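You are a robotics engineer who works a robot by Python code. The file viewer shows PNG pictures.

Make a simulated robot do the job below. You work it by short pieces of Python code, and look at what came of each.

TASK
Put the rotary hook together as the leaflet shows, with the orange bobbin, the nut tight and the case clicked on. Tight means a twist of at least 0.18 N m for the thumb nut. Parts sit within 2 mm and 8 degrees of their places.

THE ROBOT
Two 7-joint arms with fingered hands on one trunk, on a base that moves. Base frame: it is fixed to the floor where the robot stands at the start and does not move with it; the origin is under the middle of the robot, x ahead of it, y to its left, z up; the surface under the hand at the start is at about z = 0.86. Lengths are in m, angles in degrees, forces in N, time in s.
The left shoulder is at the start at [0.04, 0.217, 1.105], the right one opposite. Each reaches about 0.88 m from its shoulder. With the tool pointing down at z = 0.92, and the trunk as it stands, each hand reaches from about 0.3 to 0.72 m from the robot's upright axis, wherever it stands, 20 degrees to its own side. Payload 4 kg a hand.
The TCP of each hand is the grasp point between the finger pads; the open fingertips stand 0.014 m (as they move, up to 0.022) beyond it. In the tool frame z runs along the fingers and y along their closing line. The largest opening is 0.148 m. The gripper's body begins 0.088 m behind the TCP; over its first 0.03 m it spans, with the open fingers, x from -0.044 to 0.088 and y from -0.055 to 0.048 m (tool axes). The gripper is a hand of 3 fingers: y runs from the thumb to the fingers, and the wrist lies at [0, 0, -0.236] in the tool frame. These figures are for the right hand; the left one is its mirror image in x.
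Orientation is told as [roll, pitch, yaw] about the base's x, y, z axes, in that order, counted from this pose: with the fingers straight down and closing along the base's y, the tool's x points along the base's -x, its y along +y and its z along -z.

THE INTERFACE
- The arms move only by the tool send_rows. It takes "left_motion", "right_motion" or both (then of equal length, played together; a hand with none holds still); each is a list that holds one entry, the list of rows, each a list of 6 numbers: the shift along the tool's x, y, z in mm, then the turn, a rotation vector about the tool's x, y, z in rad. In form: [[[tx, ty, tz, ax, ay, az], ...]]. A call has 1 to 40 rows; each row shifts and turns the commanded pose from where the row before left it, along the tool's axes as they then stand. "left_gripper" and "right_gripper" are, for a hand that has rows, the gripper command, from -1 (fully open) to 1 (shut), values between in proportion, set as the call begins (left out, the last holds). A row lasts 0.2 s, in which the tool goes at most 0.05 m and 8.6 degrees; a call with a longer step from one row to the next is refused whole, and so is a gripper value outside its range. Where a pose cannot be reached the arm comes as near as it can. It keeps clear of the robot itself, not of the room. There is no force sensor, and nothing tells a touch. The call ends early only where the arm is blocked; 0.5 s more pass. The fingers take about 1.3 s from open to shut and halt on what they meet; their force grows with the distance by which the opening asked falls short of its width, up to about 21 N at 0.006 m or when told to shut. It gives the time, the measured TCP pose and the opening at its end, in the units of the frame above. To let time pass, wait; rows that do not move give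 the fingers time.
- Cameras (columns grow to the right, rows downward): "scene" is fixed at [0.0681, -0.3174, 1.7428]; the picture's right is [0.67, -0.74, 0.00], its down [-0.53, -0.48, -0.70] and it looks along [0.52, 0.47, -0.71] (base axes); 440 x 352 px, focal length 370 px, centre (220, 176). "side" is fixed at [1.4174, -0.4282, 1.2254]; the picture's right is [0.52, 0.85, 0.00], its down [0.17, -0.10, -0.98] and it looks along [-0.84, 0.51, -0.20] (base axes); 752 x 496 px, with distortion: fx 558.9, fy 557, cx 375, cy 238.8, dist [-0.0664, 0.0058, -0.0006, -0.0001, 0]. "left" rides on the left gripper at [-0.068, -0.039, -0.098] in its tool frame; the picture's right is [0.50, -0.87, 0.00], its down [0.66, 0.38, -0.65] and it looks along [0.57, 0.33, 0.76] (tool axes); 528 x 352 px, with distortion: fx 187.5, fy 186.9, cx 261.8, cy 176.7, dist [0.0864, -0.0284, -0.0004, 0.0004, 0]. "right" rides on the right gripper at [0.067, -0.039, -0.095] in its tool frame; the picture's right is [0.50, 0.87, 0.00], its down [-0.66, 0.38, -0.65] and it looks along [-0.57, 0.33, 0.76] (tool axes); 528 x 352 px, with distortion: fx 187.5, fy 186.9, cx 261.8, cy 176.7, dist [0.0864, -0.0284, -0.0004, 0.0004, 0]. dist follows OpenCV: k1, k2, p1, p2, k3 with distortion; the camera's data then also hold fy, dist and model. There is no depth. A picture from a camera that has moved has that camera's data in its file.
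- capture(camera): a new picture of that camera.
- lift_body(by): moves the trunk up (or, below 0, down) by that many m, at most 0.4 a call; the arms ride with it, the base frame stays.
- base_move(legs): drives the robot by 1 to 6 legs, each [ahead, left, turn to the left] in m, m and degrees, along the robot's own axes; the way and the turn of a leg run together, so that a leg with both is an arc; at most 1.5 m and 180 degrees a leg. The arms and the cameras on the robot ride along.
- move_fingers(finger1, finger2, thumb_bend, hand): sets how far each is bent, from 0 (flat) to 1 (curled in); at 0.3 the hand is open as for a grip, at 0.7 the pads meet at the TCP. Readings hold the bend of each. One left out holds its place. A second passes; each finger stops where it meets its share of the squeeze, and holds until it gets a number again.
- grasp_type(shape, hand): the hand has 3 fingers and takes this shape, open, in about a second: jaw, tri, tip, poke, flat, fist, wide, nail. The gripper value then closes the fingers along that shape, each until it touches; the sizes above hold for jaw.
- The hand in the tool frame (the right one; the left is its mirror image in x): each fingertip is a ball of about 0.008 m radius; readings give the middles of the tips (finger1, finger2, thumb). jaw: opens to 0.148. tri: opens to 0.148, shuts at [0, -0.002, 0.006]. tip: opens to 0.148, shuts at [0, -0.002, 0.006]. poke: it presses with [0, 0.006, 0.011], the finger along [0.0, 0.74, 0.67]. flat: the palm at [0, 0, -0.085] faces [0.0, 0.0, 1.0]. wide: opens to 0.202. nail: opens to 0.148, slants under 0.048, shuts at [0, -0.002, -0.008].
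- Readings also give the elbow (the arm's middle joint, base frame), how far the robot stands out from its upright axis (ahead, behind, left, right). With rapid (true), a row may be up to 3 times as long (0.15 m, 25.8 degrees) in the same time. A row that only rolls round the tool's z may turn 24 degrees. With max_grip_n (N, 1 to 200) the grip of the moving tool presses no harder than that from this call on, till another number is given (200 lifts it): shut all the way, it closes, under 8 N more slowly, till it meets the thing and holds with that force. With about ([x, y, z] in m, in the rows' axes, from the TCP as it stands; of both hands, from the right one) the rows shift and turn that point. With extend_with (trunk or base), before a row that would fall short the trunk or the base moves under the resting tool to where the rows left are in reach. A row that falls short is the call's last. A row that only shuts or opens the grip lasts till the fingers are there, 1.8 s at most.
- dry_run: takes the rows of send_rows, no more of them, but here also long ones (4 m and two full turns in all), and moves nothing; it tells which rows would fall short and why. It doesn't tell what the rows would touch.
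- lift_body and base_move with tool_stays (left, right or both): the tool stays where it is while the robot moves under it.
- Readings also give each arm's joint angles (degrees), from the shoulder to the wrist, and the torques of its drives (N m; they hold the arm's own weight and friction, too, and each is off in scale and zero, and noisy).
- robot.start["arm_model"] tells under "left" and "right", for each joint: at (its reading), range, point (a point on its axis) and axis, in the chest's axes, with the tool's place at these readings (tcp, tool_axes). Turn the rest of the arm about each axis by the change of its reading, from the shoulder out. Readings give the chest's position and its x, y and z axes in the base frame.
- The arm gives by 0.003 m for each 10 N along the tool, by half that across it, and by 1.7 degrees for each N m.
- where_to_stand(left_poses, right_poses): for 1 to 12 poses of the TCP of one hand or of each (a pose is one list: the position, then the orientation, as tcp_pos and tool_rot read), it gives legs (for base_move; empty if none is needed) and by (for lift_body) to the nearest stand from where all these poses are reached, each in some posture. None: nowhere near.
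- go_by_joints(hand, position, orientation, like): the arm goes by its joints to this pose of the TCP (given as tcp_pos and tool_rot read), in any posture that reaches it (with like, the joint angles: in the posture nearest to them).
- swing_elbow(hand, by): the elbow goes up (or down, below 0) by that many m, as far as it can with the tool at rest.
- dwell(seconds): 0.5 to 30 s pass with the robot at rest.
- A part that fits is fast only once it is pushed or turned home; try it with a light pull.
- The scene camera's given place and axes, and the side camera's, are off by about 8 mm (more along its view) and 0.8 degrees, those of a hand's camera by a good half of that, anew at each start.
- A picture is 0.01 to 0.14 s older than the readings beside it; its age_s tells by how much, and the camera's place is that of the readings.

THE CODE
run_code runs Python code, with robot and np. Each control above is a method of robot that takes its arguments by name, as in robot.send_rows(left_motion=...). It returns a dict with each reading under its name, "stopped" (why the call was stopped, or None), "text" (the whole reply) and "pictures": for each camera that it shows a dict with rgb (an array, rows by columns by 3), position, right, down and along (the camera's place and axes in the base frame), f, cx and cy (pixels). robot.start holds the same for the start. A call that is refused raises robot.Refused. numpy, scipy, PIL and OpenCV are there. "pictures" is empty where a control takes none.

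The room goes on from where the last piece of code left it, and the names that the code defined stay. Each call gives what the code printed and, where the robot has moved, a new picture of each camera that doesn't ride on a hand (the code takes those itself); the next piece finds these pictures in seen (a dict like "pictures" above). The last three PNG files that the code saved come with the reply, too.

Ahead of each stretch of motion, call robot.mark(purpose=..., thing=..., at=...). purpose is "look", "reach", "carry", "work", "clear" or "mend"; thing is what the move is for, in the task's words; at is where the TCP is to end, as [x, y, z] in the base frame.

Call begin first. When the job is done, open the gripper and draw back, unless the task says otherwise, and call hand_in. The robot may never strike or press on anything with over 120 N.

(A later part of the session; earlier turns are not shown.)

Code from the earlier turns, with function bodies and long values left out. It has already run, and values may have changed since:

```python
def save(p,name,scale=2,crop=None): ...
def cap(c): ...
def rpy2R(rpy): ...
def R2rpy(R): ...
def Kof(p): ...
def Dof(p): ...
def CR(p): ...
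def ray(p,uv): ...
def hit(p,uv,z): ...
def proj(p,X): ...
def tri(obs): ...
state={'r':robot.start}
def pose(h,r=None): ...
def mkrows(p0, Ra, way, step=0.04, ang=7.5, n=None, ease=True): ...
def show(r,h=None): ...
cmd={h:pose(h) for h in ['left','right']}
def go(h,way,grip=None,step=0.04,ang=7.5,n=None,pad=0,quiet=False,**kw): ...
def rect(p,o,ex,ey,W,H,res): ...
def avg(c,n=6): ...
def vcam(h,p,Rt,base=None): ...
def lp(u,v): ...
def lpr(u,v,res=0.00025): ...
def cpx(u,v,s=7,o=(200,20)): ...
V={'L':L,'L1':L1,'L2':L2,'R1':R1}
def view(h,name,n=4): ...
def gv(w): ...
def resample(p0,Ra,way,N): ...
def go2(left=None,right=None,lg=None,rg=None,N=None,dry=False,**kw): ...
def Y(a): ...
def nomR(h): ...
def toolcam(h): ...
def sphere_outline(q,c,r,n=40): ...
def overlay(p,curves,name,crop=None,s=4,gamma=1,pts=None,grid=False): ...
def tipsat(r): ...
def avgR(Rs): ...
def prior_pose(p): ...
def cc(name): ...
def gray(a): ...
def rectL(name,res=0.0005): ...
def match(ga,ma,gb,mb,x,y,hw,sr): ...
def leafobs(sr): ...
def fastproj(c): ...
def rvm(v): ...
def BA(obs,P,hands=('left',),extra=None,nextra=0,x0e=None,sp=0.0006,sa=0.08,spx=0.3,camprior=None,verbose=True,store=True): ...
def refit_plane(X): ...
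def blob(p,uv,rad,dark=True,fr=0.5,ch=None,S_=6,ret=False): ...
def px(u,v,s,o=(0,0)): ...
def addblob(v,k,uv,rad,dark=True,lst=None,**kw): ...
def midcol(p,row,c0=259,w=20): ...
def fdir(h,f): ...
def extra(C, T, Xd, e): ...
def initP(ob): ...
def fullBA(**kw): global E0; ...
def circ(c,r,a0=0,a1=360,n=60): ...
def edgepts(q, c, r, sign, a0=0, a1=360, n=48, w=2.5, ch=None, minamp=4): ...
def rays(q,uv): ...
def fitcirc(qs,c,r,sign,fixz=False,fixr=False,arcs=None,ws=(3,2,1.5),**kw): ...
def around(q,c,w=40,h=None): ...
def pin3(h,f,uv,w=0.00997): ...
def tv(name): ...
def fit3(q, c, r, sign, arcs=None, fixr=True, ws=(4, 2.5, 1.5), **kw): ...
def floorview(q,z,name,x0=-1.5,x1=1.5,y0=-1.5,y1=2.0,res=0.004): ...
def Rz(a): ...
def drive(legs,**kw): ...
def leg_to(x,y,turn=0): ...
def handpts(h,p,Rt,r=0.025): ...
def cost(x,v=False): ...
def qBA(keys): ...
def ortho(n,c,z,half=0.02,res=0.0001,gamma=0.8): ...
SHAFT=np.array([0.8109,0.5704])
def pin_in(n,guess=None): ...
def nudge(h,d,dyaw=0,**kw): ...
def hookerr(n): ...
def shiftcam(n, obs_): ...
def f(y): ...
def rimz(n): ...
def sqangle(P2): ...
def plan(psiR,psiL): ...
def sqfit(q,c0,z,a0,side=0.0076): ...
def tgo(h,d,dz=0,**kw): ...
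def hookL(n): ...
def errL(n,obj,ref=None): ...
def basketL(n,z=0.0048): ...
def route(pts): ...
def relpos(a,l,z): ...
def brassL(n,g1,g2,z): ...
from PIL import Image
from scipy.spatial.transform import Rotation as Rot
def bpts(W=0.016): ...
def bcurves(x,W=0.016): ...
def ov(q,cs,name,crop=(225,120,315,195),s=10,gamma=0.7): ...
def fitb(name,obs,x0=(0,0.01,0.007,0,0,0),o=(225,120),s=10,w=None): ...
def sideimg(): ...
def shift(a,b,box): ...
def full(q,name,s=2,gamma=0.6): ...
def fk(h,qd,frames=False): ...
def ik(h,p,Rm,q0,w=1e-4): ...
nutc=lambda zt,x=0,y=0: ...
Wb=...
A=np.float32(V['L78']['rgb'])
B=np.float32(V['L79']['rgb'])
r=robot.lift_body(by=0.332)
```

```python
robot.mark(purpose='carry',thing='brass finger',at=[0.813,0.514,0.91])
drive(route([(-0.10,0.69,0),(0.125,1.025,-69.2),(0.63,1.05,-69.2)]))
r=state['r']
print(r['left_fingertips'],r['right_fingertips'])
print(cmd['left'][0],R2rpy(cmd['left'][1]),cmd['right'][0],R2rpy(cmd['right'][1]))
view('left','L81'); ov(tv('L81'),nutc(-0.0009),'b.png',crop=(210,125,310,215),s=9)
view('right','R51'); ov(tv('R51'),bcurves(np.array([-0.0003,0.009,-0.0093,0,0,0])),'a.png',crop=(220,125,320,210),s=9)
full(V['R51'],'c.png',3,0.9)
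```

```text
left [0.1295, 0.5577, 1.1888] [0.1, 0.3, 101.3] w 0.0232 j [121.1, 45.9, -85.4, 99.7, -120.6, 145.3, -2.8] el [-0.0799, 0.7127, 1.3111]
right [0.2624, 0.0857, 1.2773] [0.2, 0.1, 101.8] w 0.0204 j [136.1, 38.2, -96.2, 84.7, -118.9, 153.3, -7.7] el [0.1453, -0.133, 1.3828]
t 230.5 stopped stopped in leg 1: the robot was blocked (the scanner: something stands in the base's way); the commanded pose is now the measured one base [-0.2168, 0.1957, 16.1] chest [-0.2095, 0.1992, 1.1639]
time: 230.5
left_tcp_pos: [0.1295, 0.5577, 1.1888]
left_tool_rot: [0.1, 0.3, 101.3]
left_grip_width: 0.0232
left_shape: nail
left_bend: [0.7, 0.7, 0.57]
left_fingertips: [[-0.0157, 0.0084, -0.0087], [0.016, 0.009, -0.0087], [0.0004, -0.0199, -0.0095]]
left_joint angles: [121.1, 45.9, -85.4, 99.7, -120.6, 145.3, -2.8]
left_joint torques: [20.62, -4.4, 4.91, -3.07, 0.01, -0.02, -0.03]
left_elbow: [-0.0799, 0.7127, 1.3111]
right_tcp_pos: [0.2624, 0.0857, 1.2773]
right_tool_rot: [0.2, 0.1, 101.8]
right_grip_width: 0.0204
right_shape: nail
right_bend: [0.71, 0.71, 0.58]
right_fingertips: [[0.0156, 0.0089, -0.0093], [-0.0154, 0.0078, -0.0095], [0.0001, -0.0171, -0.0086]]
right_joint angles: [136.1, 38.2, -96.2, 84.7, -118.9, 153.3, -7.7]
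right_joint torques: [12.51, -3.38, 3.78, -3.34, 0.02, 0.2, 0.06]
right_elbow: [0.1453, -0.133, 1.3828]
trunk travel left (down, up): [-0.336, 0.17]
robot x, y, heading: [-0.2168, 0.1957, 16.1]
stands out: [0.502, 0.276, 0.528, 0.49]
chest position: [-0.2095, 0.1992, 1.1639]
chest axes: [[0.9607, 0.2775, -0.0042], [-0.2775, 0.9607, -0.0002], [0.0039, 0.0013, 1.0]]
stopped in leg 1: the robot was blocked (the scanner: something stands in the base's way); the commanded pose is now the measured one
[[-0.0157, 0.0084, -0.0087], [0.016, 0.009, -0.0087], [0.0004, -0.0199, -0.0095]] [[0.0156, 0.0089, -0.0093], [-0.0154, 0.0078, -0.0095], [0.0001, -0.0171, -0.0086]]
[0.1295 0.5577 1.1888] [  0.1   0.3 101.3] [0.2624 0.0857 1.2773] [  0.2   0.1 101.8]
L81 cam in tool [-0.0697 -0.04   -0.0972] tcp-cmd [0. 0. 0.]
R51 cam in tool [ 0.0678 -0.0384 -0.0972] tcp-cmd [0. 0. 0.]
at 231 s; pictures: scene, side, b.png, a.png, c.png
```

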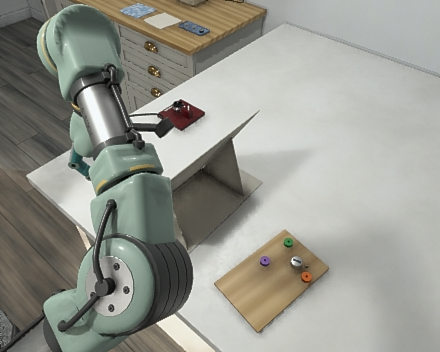

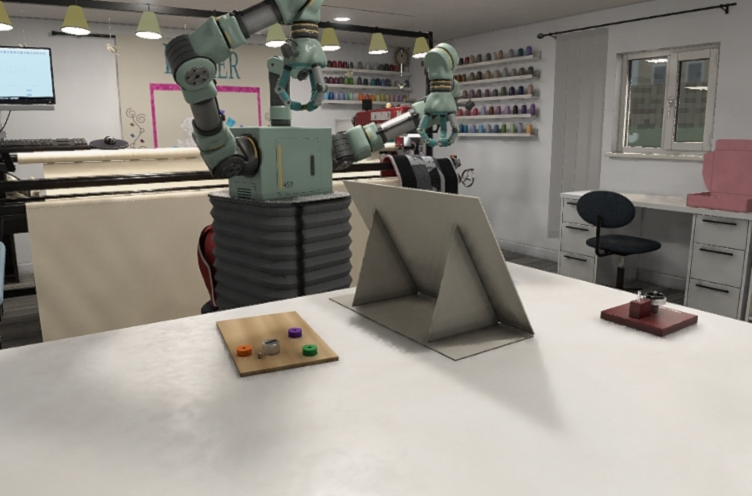

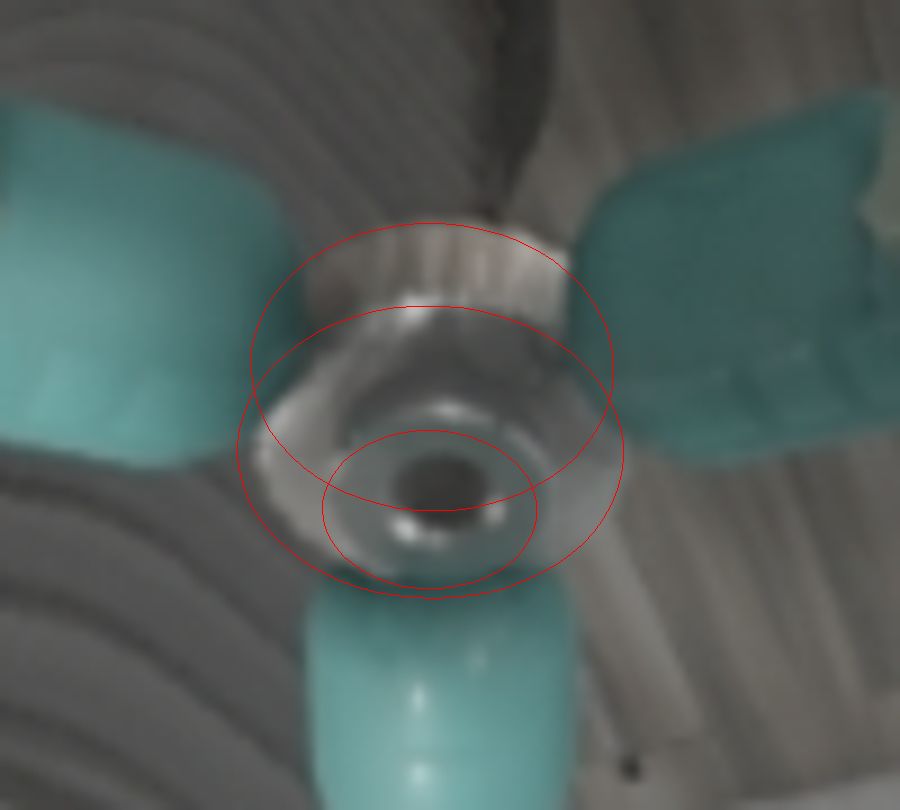

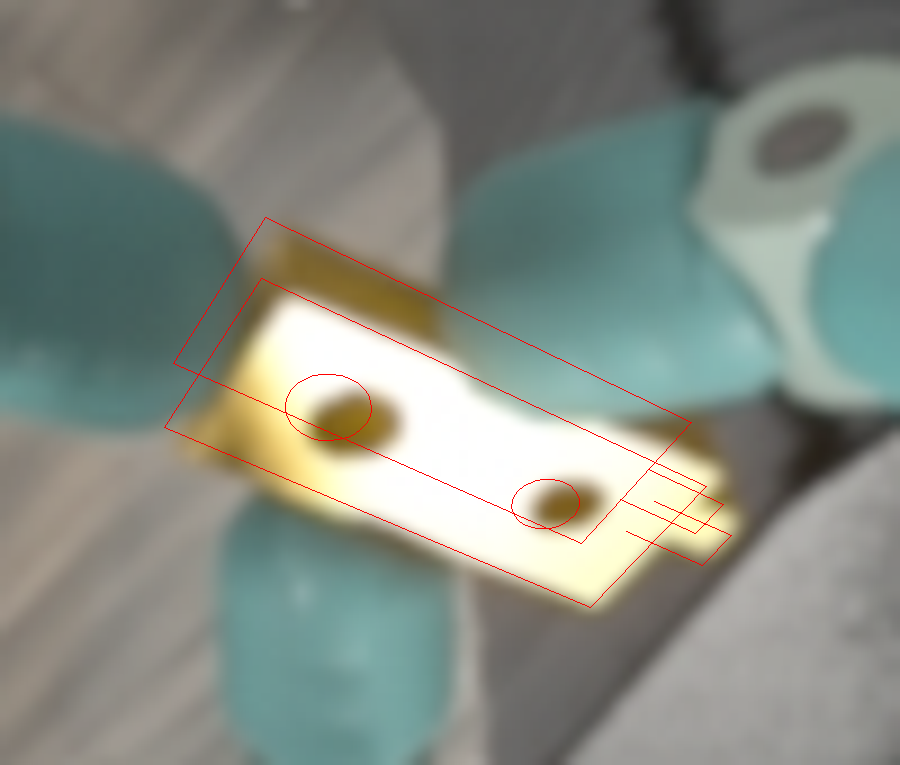

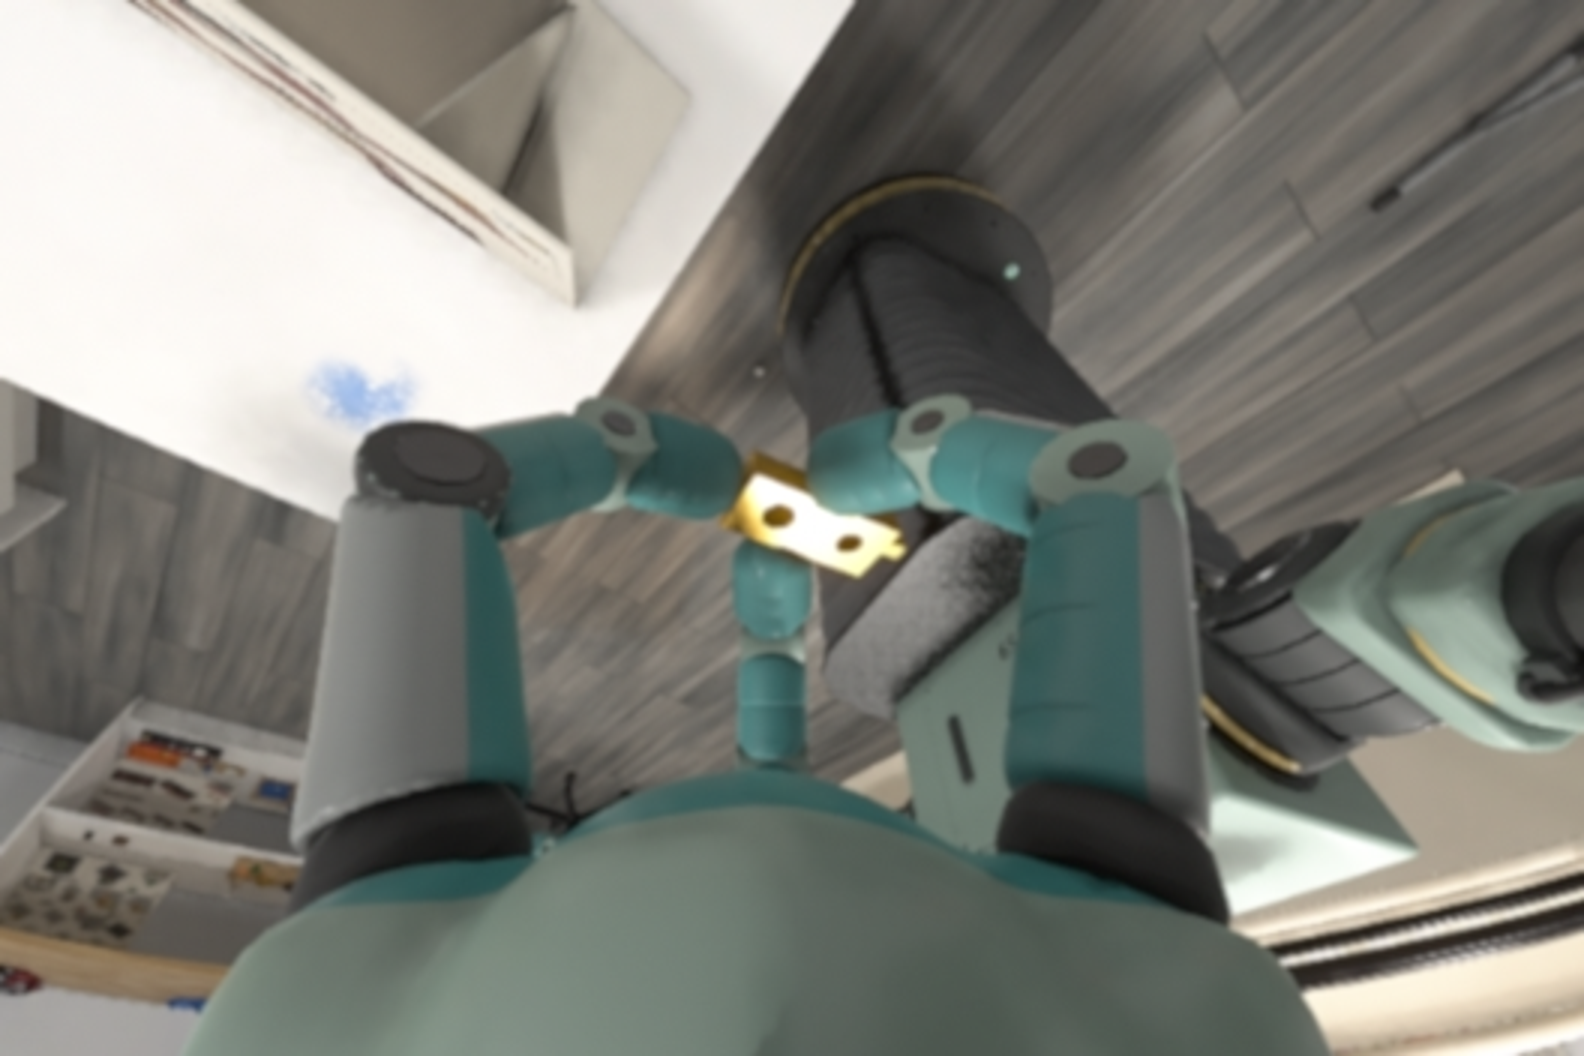

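```python
full(V['L81'],'a.png',3,0.7)
print(hit(cc('R51'),px(758,372,3,(0,0)),0.0))
save(cc('R51'),'b.png',14,(228,100,278,150))
```

```text
[-0.0849  0.551   0.    ]
at 231 s; pictures: a.png, b.png
```

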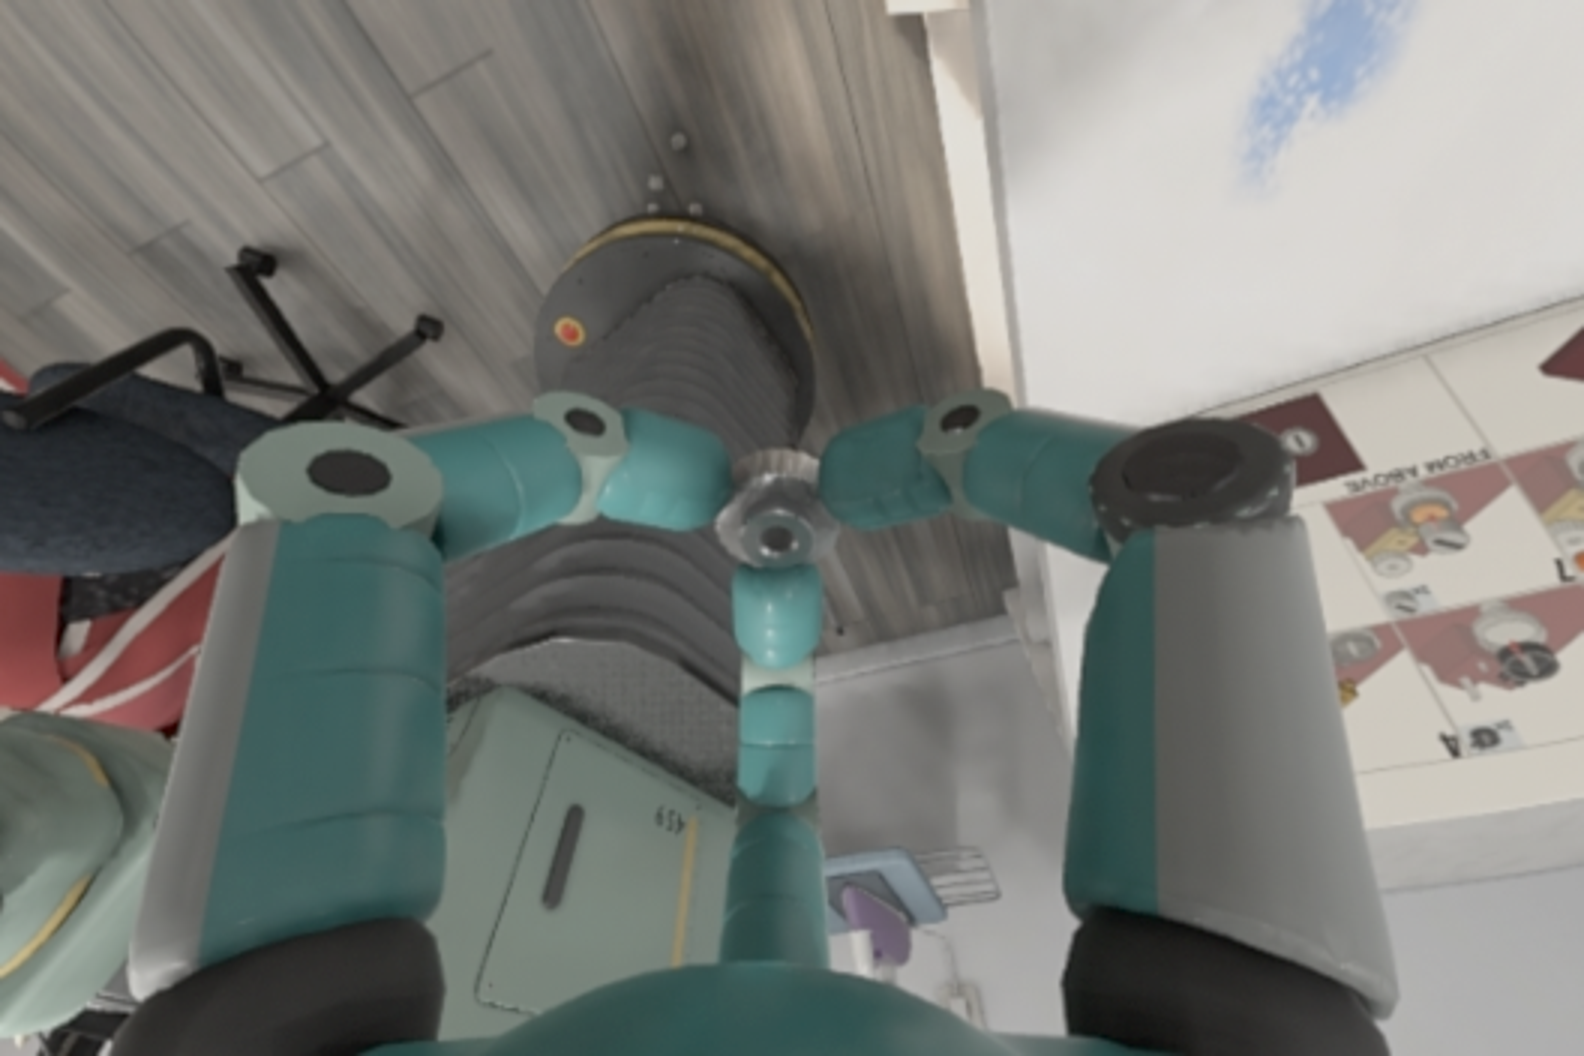

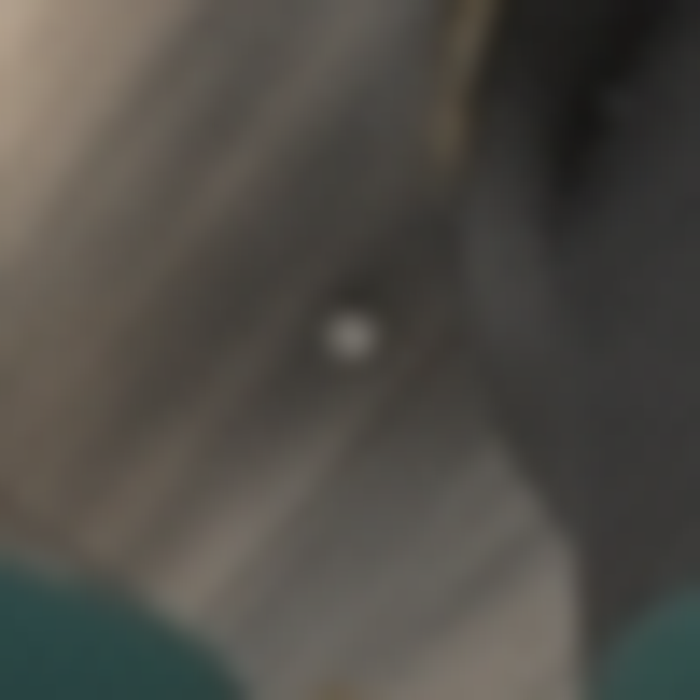

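```python
q=cc('L81')
things=[hit(q,px(*u,3,(0,0)),0.01) for u in [(678,140),(656,182),(653,207),(696,208)]]
b=np.array([-0.2168,0.1957])
for t in things: print(np.round(t,3),round(np.linalg.norm(t[:2]-b),3))
for nm,u in dict(c1=(428,328),c2=(258,262),ctr=(330,400)).items():
    t=hit(q,px(*u,3,(0,0)),0.03); print(nm,np.round(t,2),round(np.linalg.norm(t[:2]-b),3))
ov(q,[],'a.png',crop=(195,30,255,90),s=14,gamma=0.6)
lst=[]
for n in V:
    try:
        qq=cc(n); P=np.array(things)
        d=(P-qq['position'])@np.array(qq['along'])
        if d.min()<=0.05: continue
        u=proj(qq,P); H,Wd=qq['rgb'].shape[:2]
        if (u[:,0]>5).all() and (u[:,0]<Wd-5).all() and (u[:,1]>5).all() and (u[:,1]<H-5).all():
            lst.append((n,np.round(qq['position'],2).tolist(),np.round(u[0]).tolist()))
    except Exception as e: pass
for l in lst: print(l)
```

```text
[-0.075  0.54   0.01 ] 0.372
[-0.144  0.496  0.01 ] 0.309
[-0.17   0.461  0.01 ] 0.27
[-0.091  0.433  0.01 ] 0.269
c1 [-0.74  0.41  0.03] 0.564
c2 [-0.95  0.62  0.03] 0.85
ctr [-1.08  0.34  0.03] 0.87
('L', [0.47, 0.24, 1.27], [263.0, 127.0])
('L3', [0.47, 0.31, 1.29], [145.0, 25.0])
('R7', [0.37, -0.29, 1.3], [425.0, 51.0])
('L9', [0.34, -0.03, 1.29], [205.0, 122.0])
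('R12', [0.83, 0.49, 1.07], [439.0, 70.0])
('R13', [0.83, 0.49, 1.03], [444.0, 74.0])
('R14', [0.83, 0.49, 1.02], [446.0, 74.0])
('R15', [0.83, 0.49, 1.01], [447.0, 74.0])
('R16', [0.83, 0.49, 1.01], [447.0, 74.0])
('R17', [0.83, 0.49, 1.02], [446.0, 74.0])
('R18', [0.83, 0.49, 1.01], [448.0, 74.0])
('R19', [0.83, 0.49, 1.01], [448.0, 74.0])
('R20', [0.83, 0.49, 1.01], [448.0, 74.0])
('R21', [0.78, 0.51, 1.07], [434.0, 65.0])
('R22', [0.78, 0.51, 1.01], [442.0, 67.0])
('R23', [0.78, 0.51, 1.01], [442.0, 67.0])
('R24', [0.78, 0.51, 1.06], [434.0, 65.0])
('L26', [0.97, 0.6, 1.09], [195.0, 182.0])
('L27', [0.97, 0.6, 1.16], [191.0, 186.0])
('L28', [0.93, 0.59, 1.15], [185.0, 210.0])
('L29', [0.91, 0.58, 1.15], [184.0, 212.0])
('L30', [0.91, 0.58, 1.15], [184.0, 212.0])
('L31', [0.91, 0.58, 1.15], [184.0, 212.0])
('L32', [0.81, 0.5, 1.07], [461.0, 37.0])
('L33', [0.81, 0.5, 1.02], [468.0, 40.0])
('L34', [0.81, 0.5, 1.01], [470.0, 41.0])
('L35', [0.81, 0.5, 1.01], [471.0, 41.0])
('L36', [0.81, 0.5, 1.05], [464.0, 39.0])
('R31', [0.48, -0.25, 1.3], [107.0, 74.0])
('L46', [0.26, 0.13, 1.29], [243.0, 113.0])
('L47', [0.48, -0.12, 1.08], [249.0, 169.0])
('L48', [0.48, -0.12, 1.0], [249.0, 177.0])
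('L49', [0.48, -0.12, 0.98], [249.0, 179.0])
('L50', [0.48, -0.12, 0.98], [249.0, 179.0])
('L51', [0.48, -0.12, 0.98], [249.0, 179.0])
('L52', [0.48, -0.12, 0.98], [249.0, 178.0])
('L53', [0.48, -0.12, 0.98], [249.0, 179.0])
('L54', [0.48, -0.12, 0.98], [250.0, 180.0])
('L55', [0.47, -0.12, 0.98], [254.0, 179.0])
('L56', [0.47, -0.12, 0.98], [254.0, 180.0])
('L57', [0.47, -0.12, 1.0], [255.0, 178.0])
('L58', [0.47, -0.12, 0.98], [255.0, 179.0])
('L59', [0.47, -0.12, 0.98], [255.0, 179.0])
('L60', [0.47, -0.12, 0.98], [255.0, 179.0])
('L61', [0.47, -0.12, 0.98], [255.0, 180.0])
('L62', [0.47, -0.12, 0.98], [255.0, 179.0])
('L63', [0.47, -0.12, 0.98], [255.0, 179.0])
('L64', [0.47, -0.12, 0.98], [255.0, 179.0])
('L65', [0.48, -0.12, 0.98], [255.0, 180.0])
('L66', [0.48, -0.12, 0.98], [254.0, 180.0])
('L67', [0.47, -0.12, 0.99], [255.0, 178.0])
('L68', [0.54, -0.09, 1.0], [244.0, 178.0])
('L69', [0.54, -0.09, 0.98], [245.0, 180.0])
('L70', [0.54, -0.09, 0.98], [245.0, 180.0])
('L71', [0.54, -0.09, 1.01], [245.0, 177.0])
('R48', [0.47, -0.32, 1.3], [222.0, 163.0])
('R49', [0.35, -0.26, 1.06], [199.0, 165.0])
('R50', [0.36, -0.26, 1.39], [208.0, 141.0])
('L81', [0.16, 0.63, 1.29], [226.0, 46.0])
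('R51', [0.32, 0.02, 1.39], [252.0, 122.0])
at 231 s; pictures: a.png
```

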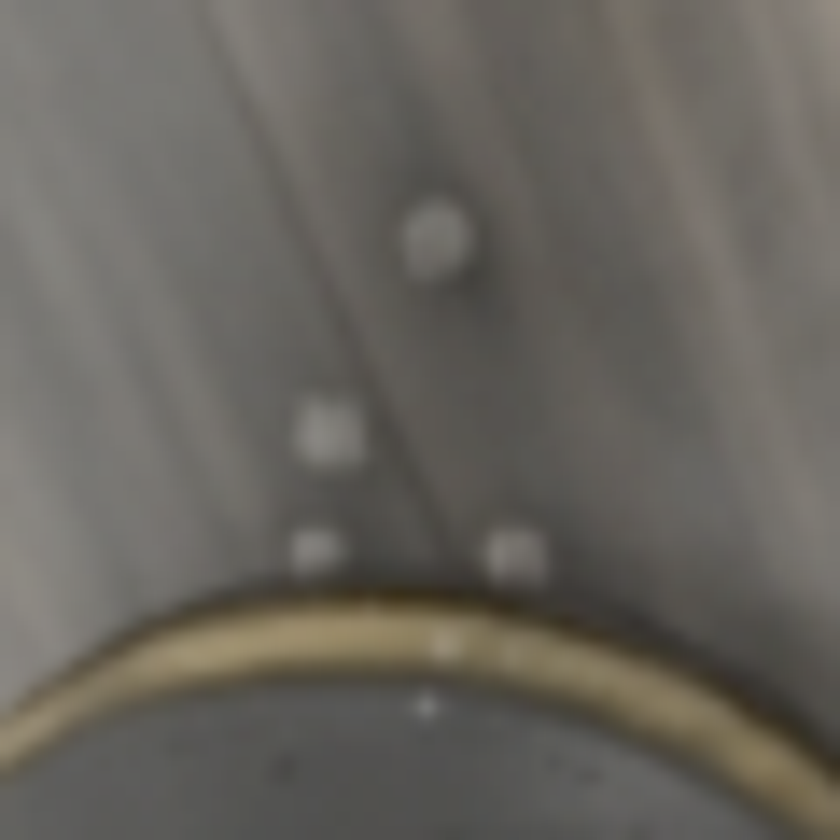

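```python
from PIL import ImageDraw
tiles=[]
for n in ['L','L9','L46','R48','R50','R51','L81','L3']:
    qq=cc(n); u=proj(qq,np.array(things)); c=u.mean(0).astype(int)
    crop=(c[0]-30,c[1]-30,c[0]+30,c[1]+30)
    im=Image.fromarray(np.uint8(255*(np.clip(qq['rgb'],0,255)/255.)**0.6)).crop(crop).resize((360,360),Image.BICUBIC)
    d=ImageDraw.Draw(im); d.text((3,3),n,fill=(255,255,0))
    for x in u:
        y=(x-crop[:2]+0.5)*6; d.ellipse([y[0]-22,y[1]-22,y[0]+22,y[1]+22],outline=(255,0,0))
    tiles.append(np.array(im))
Image.fromarray(np.vstack([np.hstack(tiles[:4]),np.hstack(tiles[4:])])).save('a.png')
```

```text
at 231 s; pictures: a.png
```

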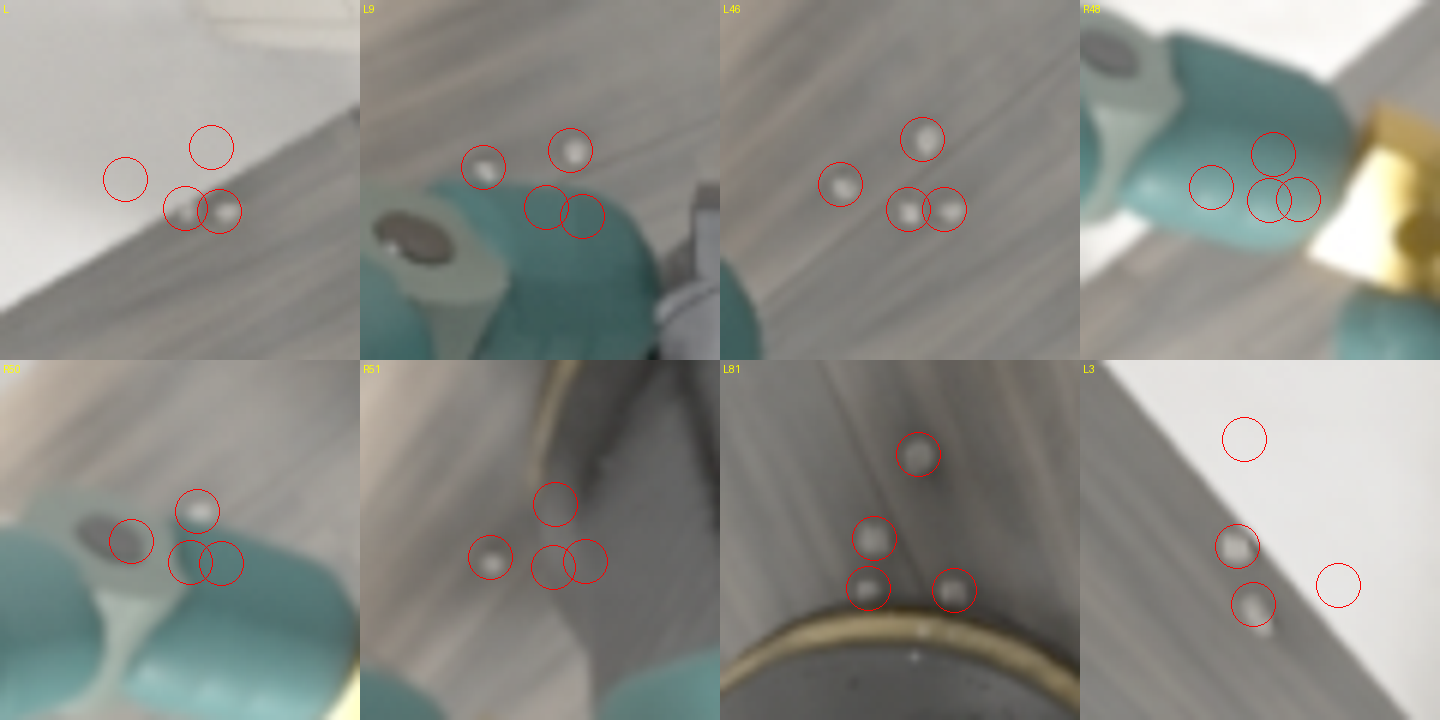

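```python
drive(route([(-0.10,0.69,0),(0.125,1.025,-69.2),(0.63,1.05,-69.2)]))
r=state['r']
print(r['left_fingertips'],r['right_fingertips'])
view('left','L82'); view('right','R52'); full(V['R52'],'c.png',2,0.9); full(V['L82'],'a.png',2,0.8)
```

```text
left [0.1295, 0.5577, 1.1888] [0.1, 0.3, 101.3] w 0.0229 j [121.1, 45.9, -85.4, 99.7, -120.6, 145.3, -2.8] el [-0.0799, 0.7127, 1.3111]
right [0.2624, 0.0857, 1.2773] [0.2, 0.1, 101.8] w 0.0204 j [136.1, 38.2, -96.2, 84.7, -118.9, 153.3, -7.7] el [0.1453, -0.133, 1.3828]
t 232.2 stopped stopped in leg 1: the robot was blocked (the scanner: something stands in the base's way); the commanded pose is now the measured one base [-0.2168, 0.1957, 16.1] chest [-0.2095, 0.1992, 1.1639]
time: 232.2
left_tcp_pos: [0.1295, 0.5577, 1.1888]
left_tool_rot: [0.1, 0.3, 101.3]
left_grip_width: 0.0229
left_shape: nail
left_bend: [0.7, 0.7, 0.57]
left_fingertips: [[-0.0157, 0.0087, -0.0089], [0.0157, 0.0079, -0.0088], [0.0004, -0.0199, -0.0095]]
left_joint angles: [121.1, 45.9, -85.4, 99.7, -120.6, 145.3, -2.8]
left_joint torques: [20.74, -4.64, 4.88, -3.26, -0.01, -0.02, 0.03]
left_elbow: [-0.0799, 0.7127, 1.3111]
right_tcp_pos: [0.2624, 0.0857, 1.2773]
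right_tool_rot: [0.2, 0.1, 101.8]
right_grip_width: 0.0204
right_shape: nail
right_bend: [0.71, 0.71, 0.58]
right_fingertips: [[0.0157, 0.0078, -0.0096], [-0.0154, 0.0078, -0.0095], [0.0001, -0.0171, -0.0086]]
right_joint angles: [136.1, 38.2, -96.2, 84.7, -118.9, 153.3, -7.7]
right_joint torques: [12.81, -4.45, 3.51, -3.14, 0.04, 0.25, -0.05]
right_elbow: [0.1453, -0.133, 1.3828]
trunk travel left (down, up): [-0.336, 0.17]
robot x, y, heading: [-0.2168, 0.1957, 16.1]
stands out: [0.502, 0.276, 0.528, 0.49]
chest position: [-0.2095, 0.1992, 1.1639]
chest axes: [[0.9607, 0.2775, -0.0041], [-0.2775, 0.9607, -0.0002], [0.0039, 0.0013, 1.0]]
stopped in leg 1: the robot was blocked (the scanner: something stands in the base's way); the commanded pose is now the measured one
[[-0.0157, 0.0087, -0.0089], [0.0157, 0.0079, -0.0088], [0.0004, -0.0199, -0.0095]] [[0.0157, 0.0078, -0.0096], [-0.0154, 0.0078, -0.0095], [0.0001, -0.0171, -0.0086]]
L82 cam in tool [-0.0697 -0.04   -0.0972] tcp-cmd [0. 0. 0.]
R52 cam in tool [ 0.0678 -0.0384 -0.0972] tcp-cmd [0. 0. 0.]
at 232 s; pictures: scene, side, c.png, a.png
```

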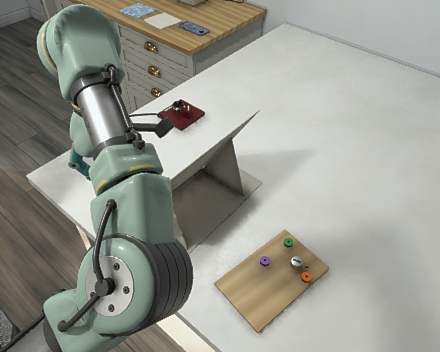

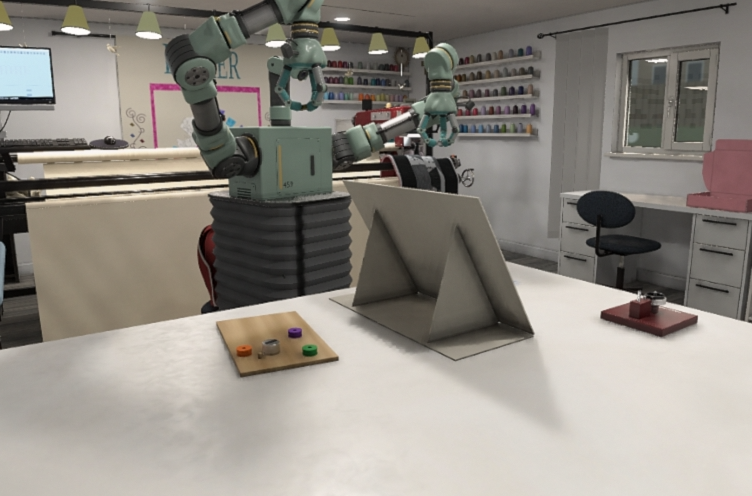

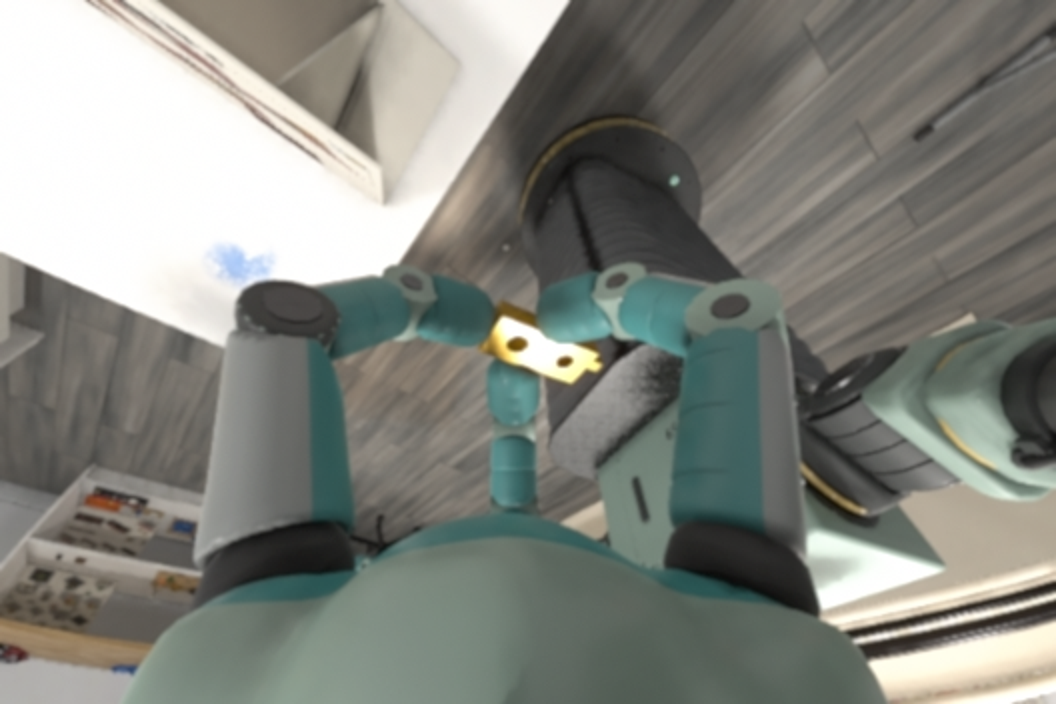

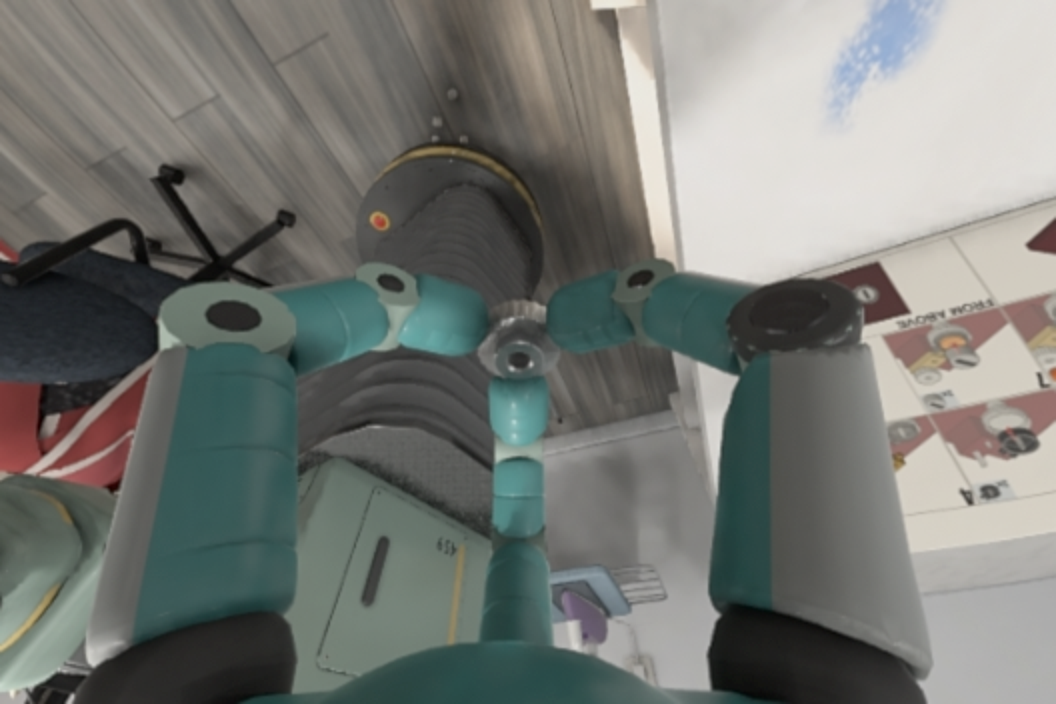

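```python
drive(route([(-0.10,0.22,12),(-0.09,0.69,0),(0.125,1.025,-69.2),(0.63,1.05,-69.2)]))
r=state['r']
print(r['left_fingertips'],r['right_fingertips'])
print(cmd['left'][0],R2rpy(cmd['left'][1]),cmd['right'][0],R2rpy(cmd['right'][1]))
view('left','L83'); ov(tv('L83'),nutc(-0.0009),'b.png',crop=(210,125,310,215),s=9)
view('right','R53'); ov(tv('R53'),bcurves(np.array([-0.0003,0.009,-0.0093,0,0,0])),'a.png',crop=(220,125,320,210),s=9)
full(V['L83'],'c.png',2,0.9)
```

```text
left [1.0175, 0.7401, 1.1886] [-0.1, 0.2, 16.2] w 0.0223 j [121.1, 46.0, -85.4, 99.8, -120.6, 145.3, -2.8] el [1.1557, 0.96, 1.3095]
right [0.5584, 0.5664, 1.2778] [0.2, 0.0, 16.6] w 0.0204 j [136.1, 38.2, -96.2, 84.7, -118.9, 153.3, -7.7] el [0.3292, 0.6635, 1.3815]
t 242.4 stopped None base [0.6293, 1.0538, -69.4] chest [0.6302, 1.0458, 1.1647]
[[-0.0158, 0.0082, -0.01], [0.0163, 0.0078, -0.0081], [-0.0005, -0.0194, -0.0078]] [[0.0159, 0.0077, -0.0089], [-0.0148, 0.0079, -0.0077], [0.0001, -0.0171, -0.0086]]
[1.0175 0.7401 1.1886] [-0.1  0.2 16.2] [0.5584 0.5664 1.2778] [ 0.2  0.  16.6]
L83 cam in tool [-0.0687 -0.0391 -0.0965] tcp-cmd [0. 0. 0.]
R53 cam in tool [ 0.0676 -0.0407 -0.0966] tcp-cmd [0. 0. 0.]
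at 242 s; pictures: scene, side, b.png, a.png, c.png
```

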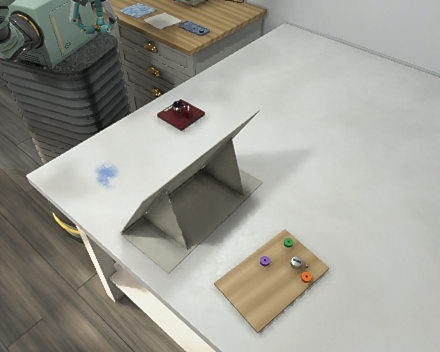

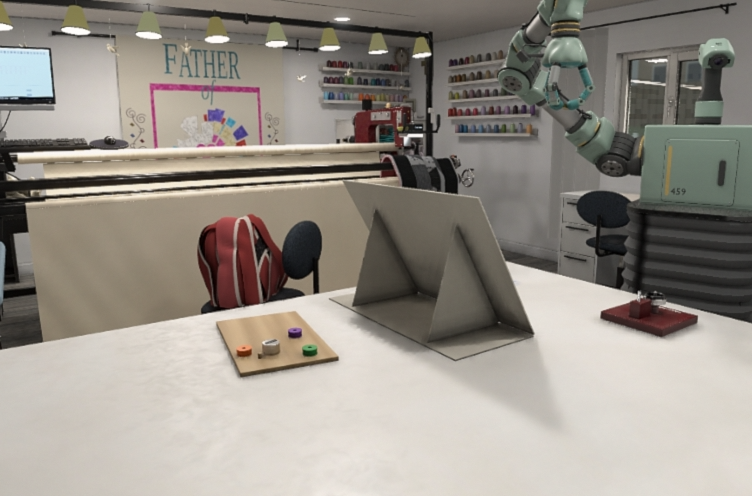

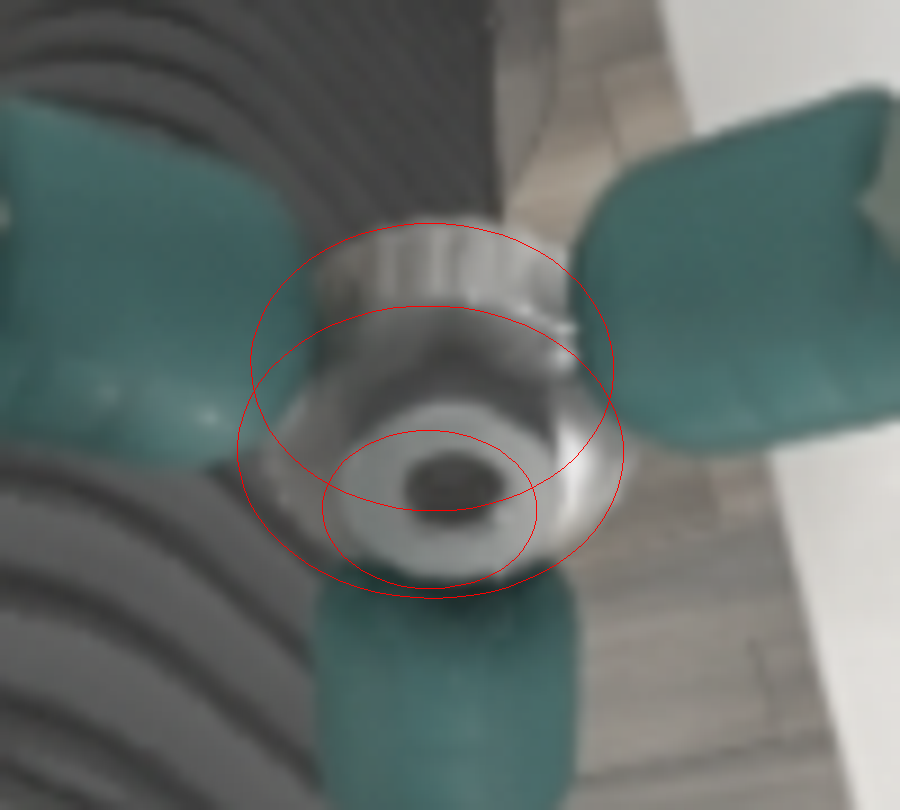

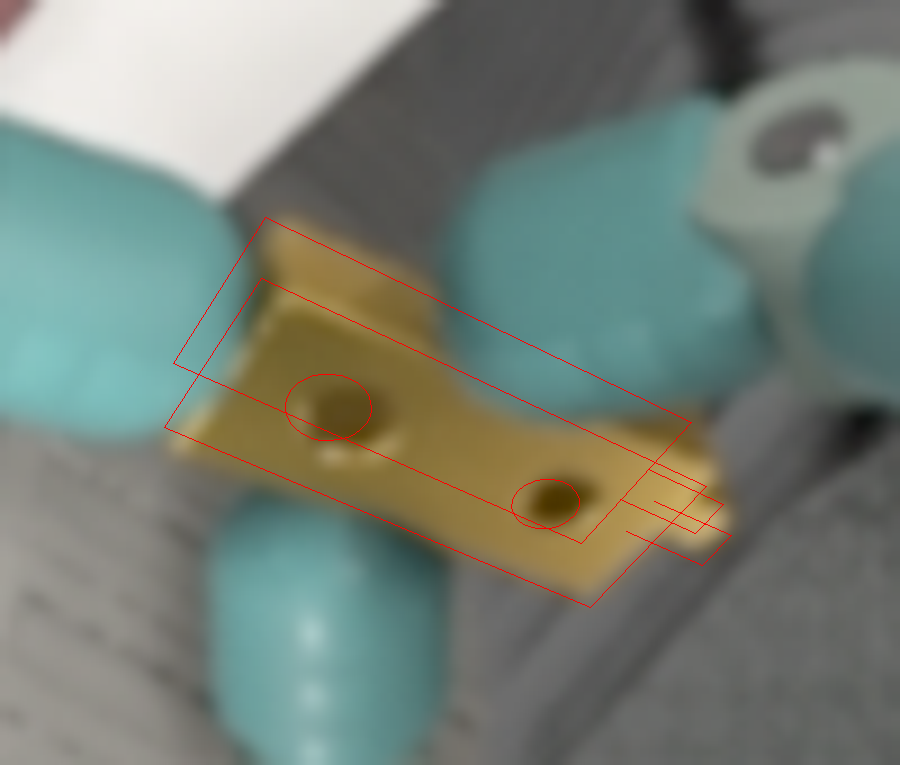

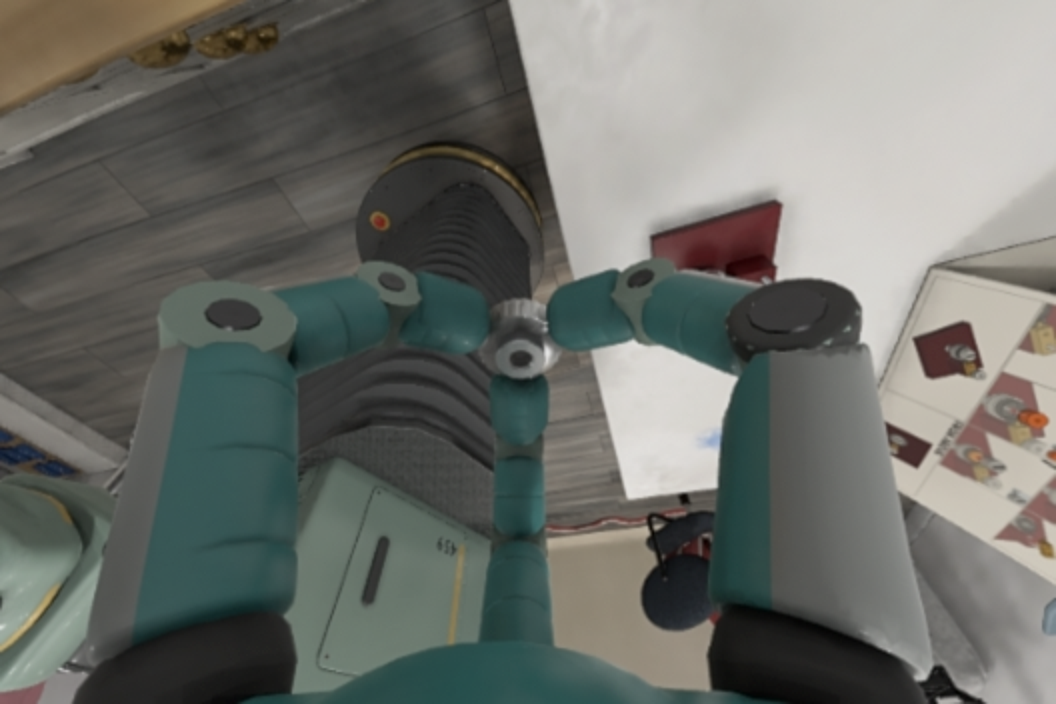

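```python
o9=dict(o=(220,125),s=9)
x45=fitb('R45',dict(h1=(545,502),h2=(328,408),fl=(585,605),rl=(160,428),rr=(256,276),rrb=(258,212)),x0=(0,0.009,-0.009,0,0,0),**o9)
x53=fitb('R53',dict(h1=(559,499),h2=(343,417),fl=(585,597),rl=(168,452),rr=(285,296),rrb=(278,215)),x0=(0,0.009,-0.009,0,0,0),**o9)
STUD=np.array([0.813,0.5143,0.93]); PIN=np.array([0.8122,0.5343,0.916])
Rb=Y(2.4)@Rot.from_rotvec([np.radians(-3),0,0]).as_matrix()
robot.mark(purpose='carry',thing='brass finger',at=[0.813,0.5143,0.908])
Rr=[(np.array([0.70,0.53,1.15]),Y(10)),(np.array([0.80,0.515,1.02]),Y(4)),(np.array([0.813,0.5143,0.955]),Rb)]
L=[(np.array([1.04,0.62,1.15]),Y(16))]
go2(left=L,right=Rr,N=14,dry=True)
```

```text
R45 [  0.8   8.1 -10.7] [ 1.7 -0.7  0.6] [-0.14 -0.07 -0.3  -0.15  0.26 -0.01 -0.28  0.02  0.26  0.01  0.19  0.2   0.06 -0.03]
R53 [  4.1   7.5 -15.1] [10.5  0.2  4.4] [-0.23  0.21  0.23  0.32  0.29 -0.21 -0.25 -0.45  0.4  -0.21 -0.43  0.34  0.37  0.01]
14 every row is in reach
left fingertips at the last pose, as now bent (base frame): [[1.052, 0.632, 1.158], [1.022, 0.623, 1.157], [1.045, 0.601, 1.157]]
right fingertips at the last pose, as now bent (base frame): [[0.797, 0.52, 0.964], [0.828, 0.521, 0.963], [0.814, 0.495, 0.962]]
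at 242 s; pictures: scene, side
```

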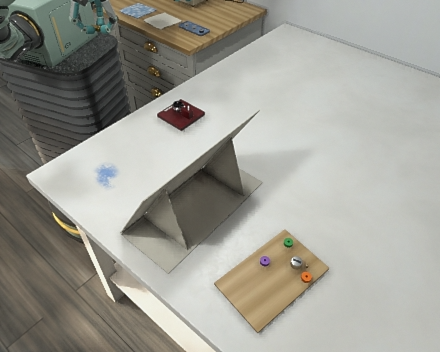

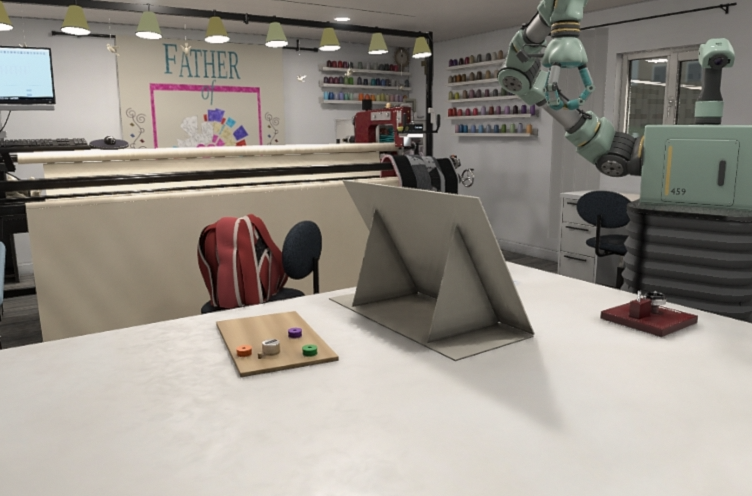

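```python
Rb=Y(2.4)@Rot.from_rotvec([np.radians(-5),0,0]).as_matrix()
Rr[-1]=(np.array([0.813,0.5143,0.953]),Rb)
go2(left=L,right=Rr,N=14)
r=state['r']; print(r['right_fingertips'])
view('right','R54'); q=cc('R54')
HS=[circ(STUD,0.003),circ(PIN,0.0025),circ(np.r_[SHAFT[:2],0.9135],0.016),circ(np.r_[STUD[:2],0.909],0.003),circ(np.r_[PIN[:2],0.909],0.0025)]
ov(q,HS,'a.png',crop=(220,105,350,210),s=8)
S1=sideimg();Image.fromarray(np.uint8(np.clip(S1,0,255))).crop((605,255,685,325)).resize((960,840),Image.BICUBIC).save('c.png')
sc=avg('scene'); sc=sc['rgb'] if isinstance(sc,dict) else sc
Image.fromarray(np.uint8(np.clip(sc,0,255))).crop((150,70,215,135)).resize((780,780),Image.BICUBIC).save('b.png')
```

```text
left [1.0403, 0.6195, 1.1492] [-0.1, 0.2, 16.2] w 0.0222 j [114.5, 33.3, -91.1, 75.2, -123.7, 135.5, -11.4] el [1.1132, 0.8794, 1.2972]
right [0.8121, 0.5109, 0.9518] [5.1, 0.1, 2.3] w 0.0202 j [91.4, 9.0, -87.7, 65.8, -123.3, 115.3, 37.5] el [0.547, 0.5832, 1.1775]
t 246.6 stopped None base [0.6293, 1.0538, -69.4] chest [0.6315, 1.0437, 1.1667]
[[0.0152, 0.0087, -0.009], [-0.0148, 0.0079, -0.0077], [0.0001, -0.0171, -0.0086]]
R54 cam in tool [ 0.0669 -0.0383 -0.0959] tcp-cmd [-0.0009 -0.0034 -0.0012]
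at 247 s; pictures: scene, side, a.png, c.png, b.png
```

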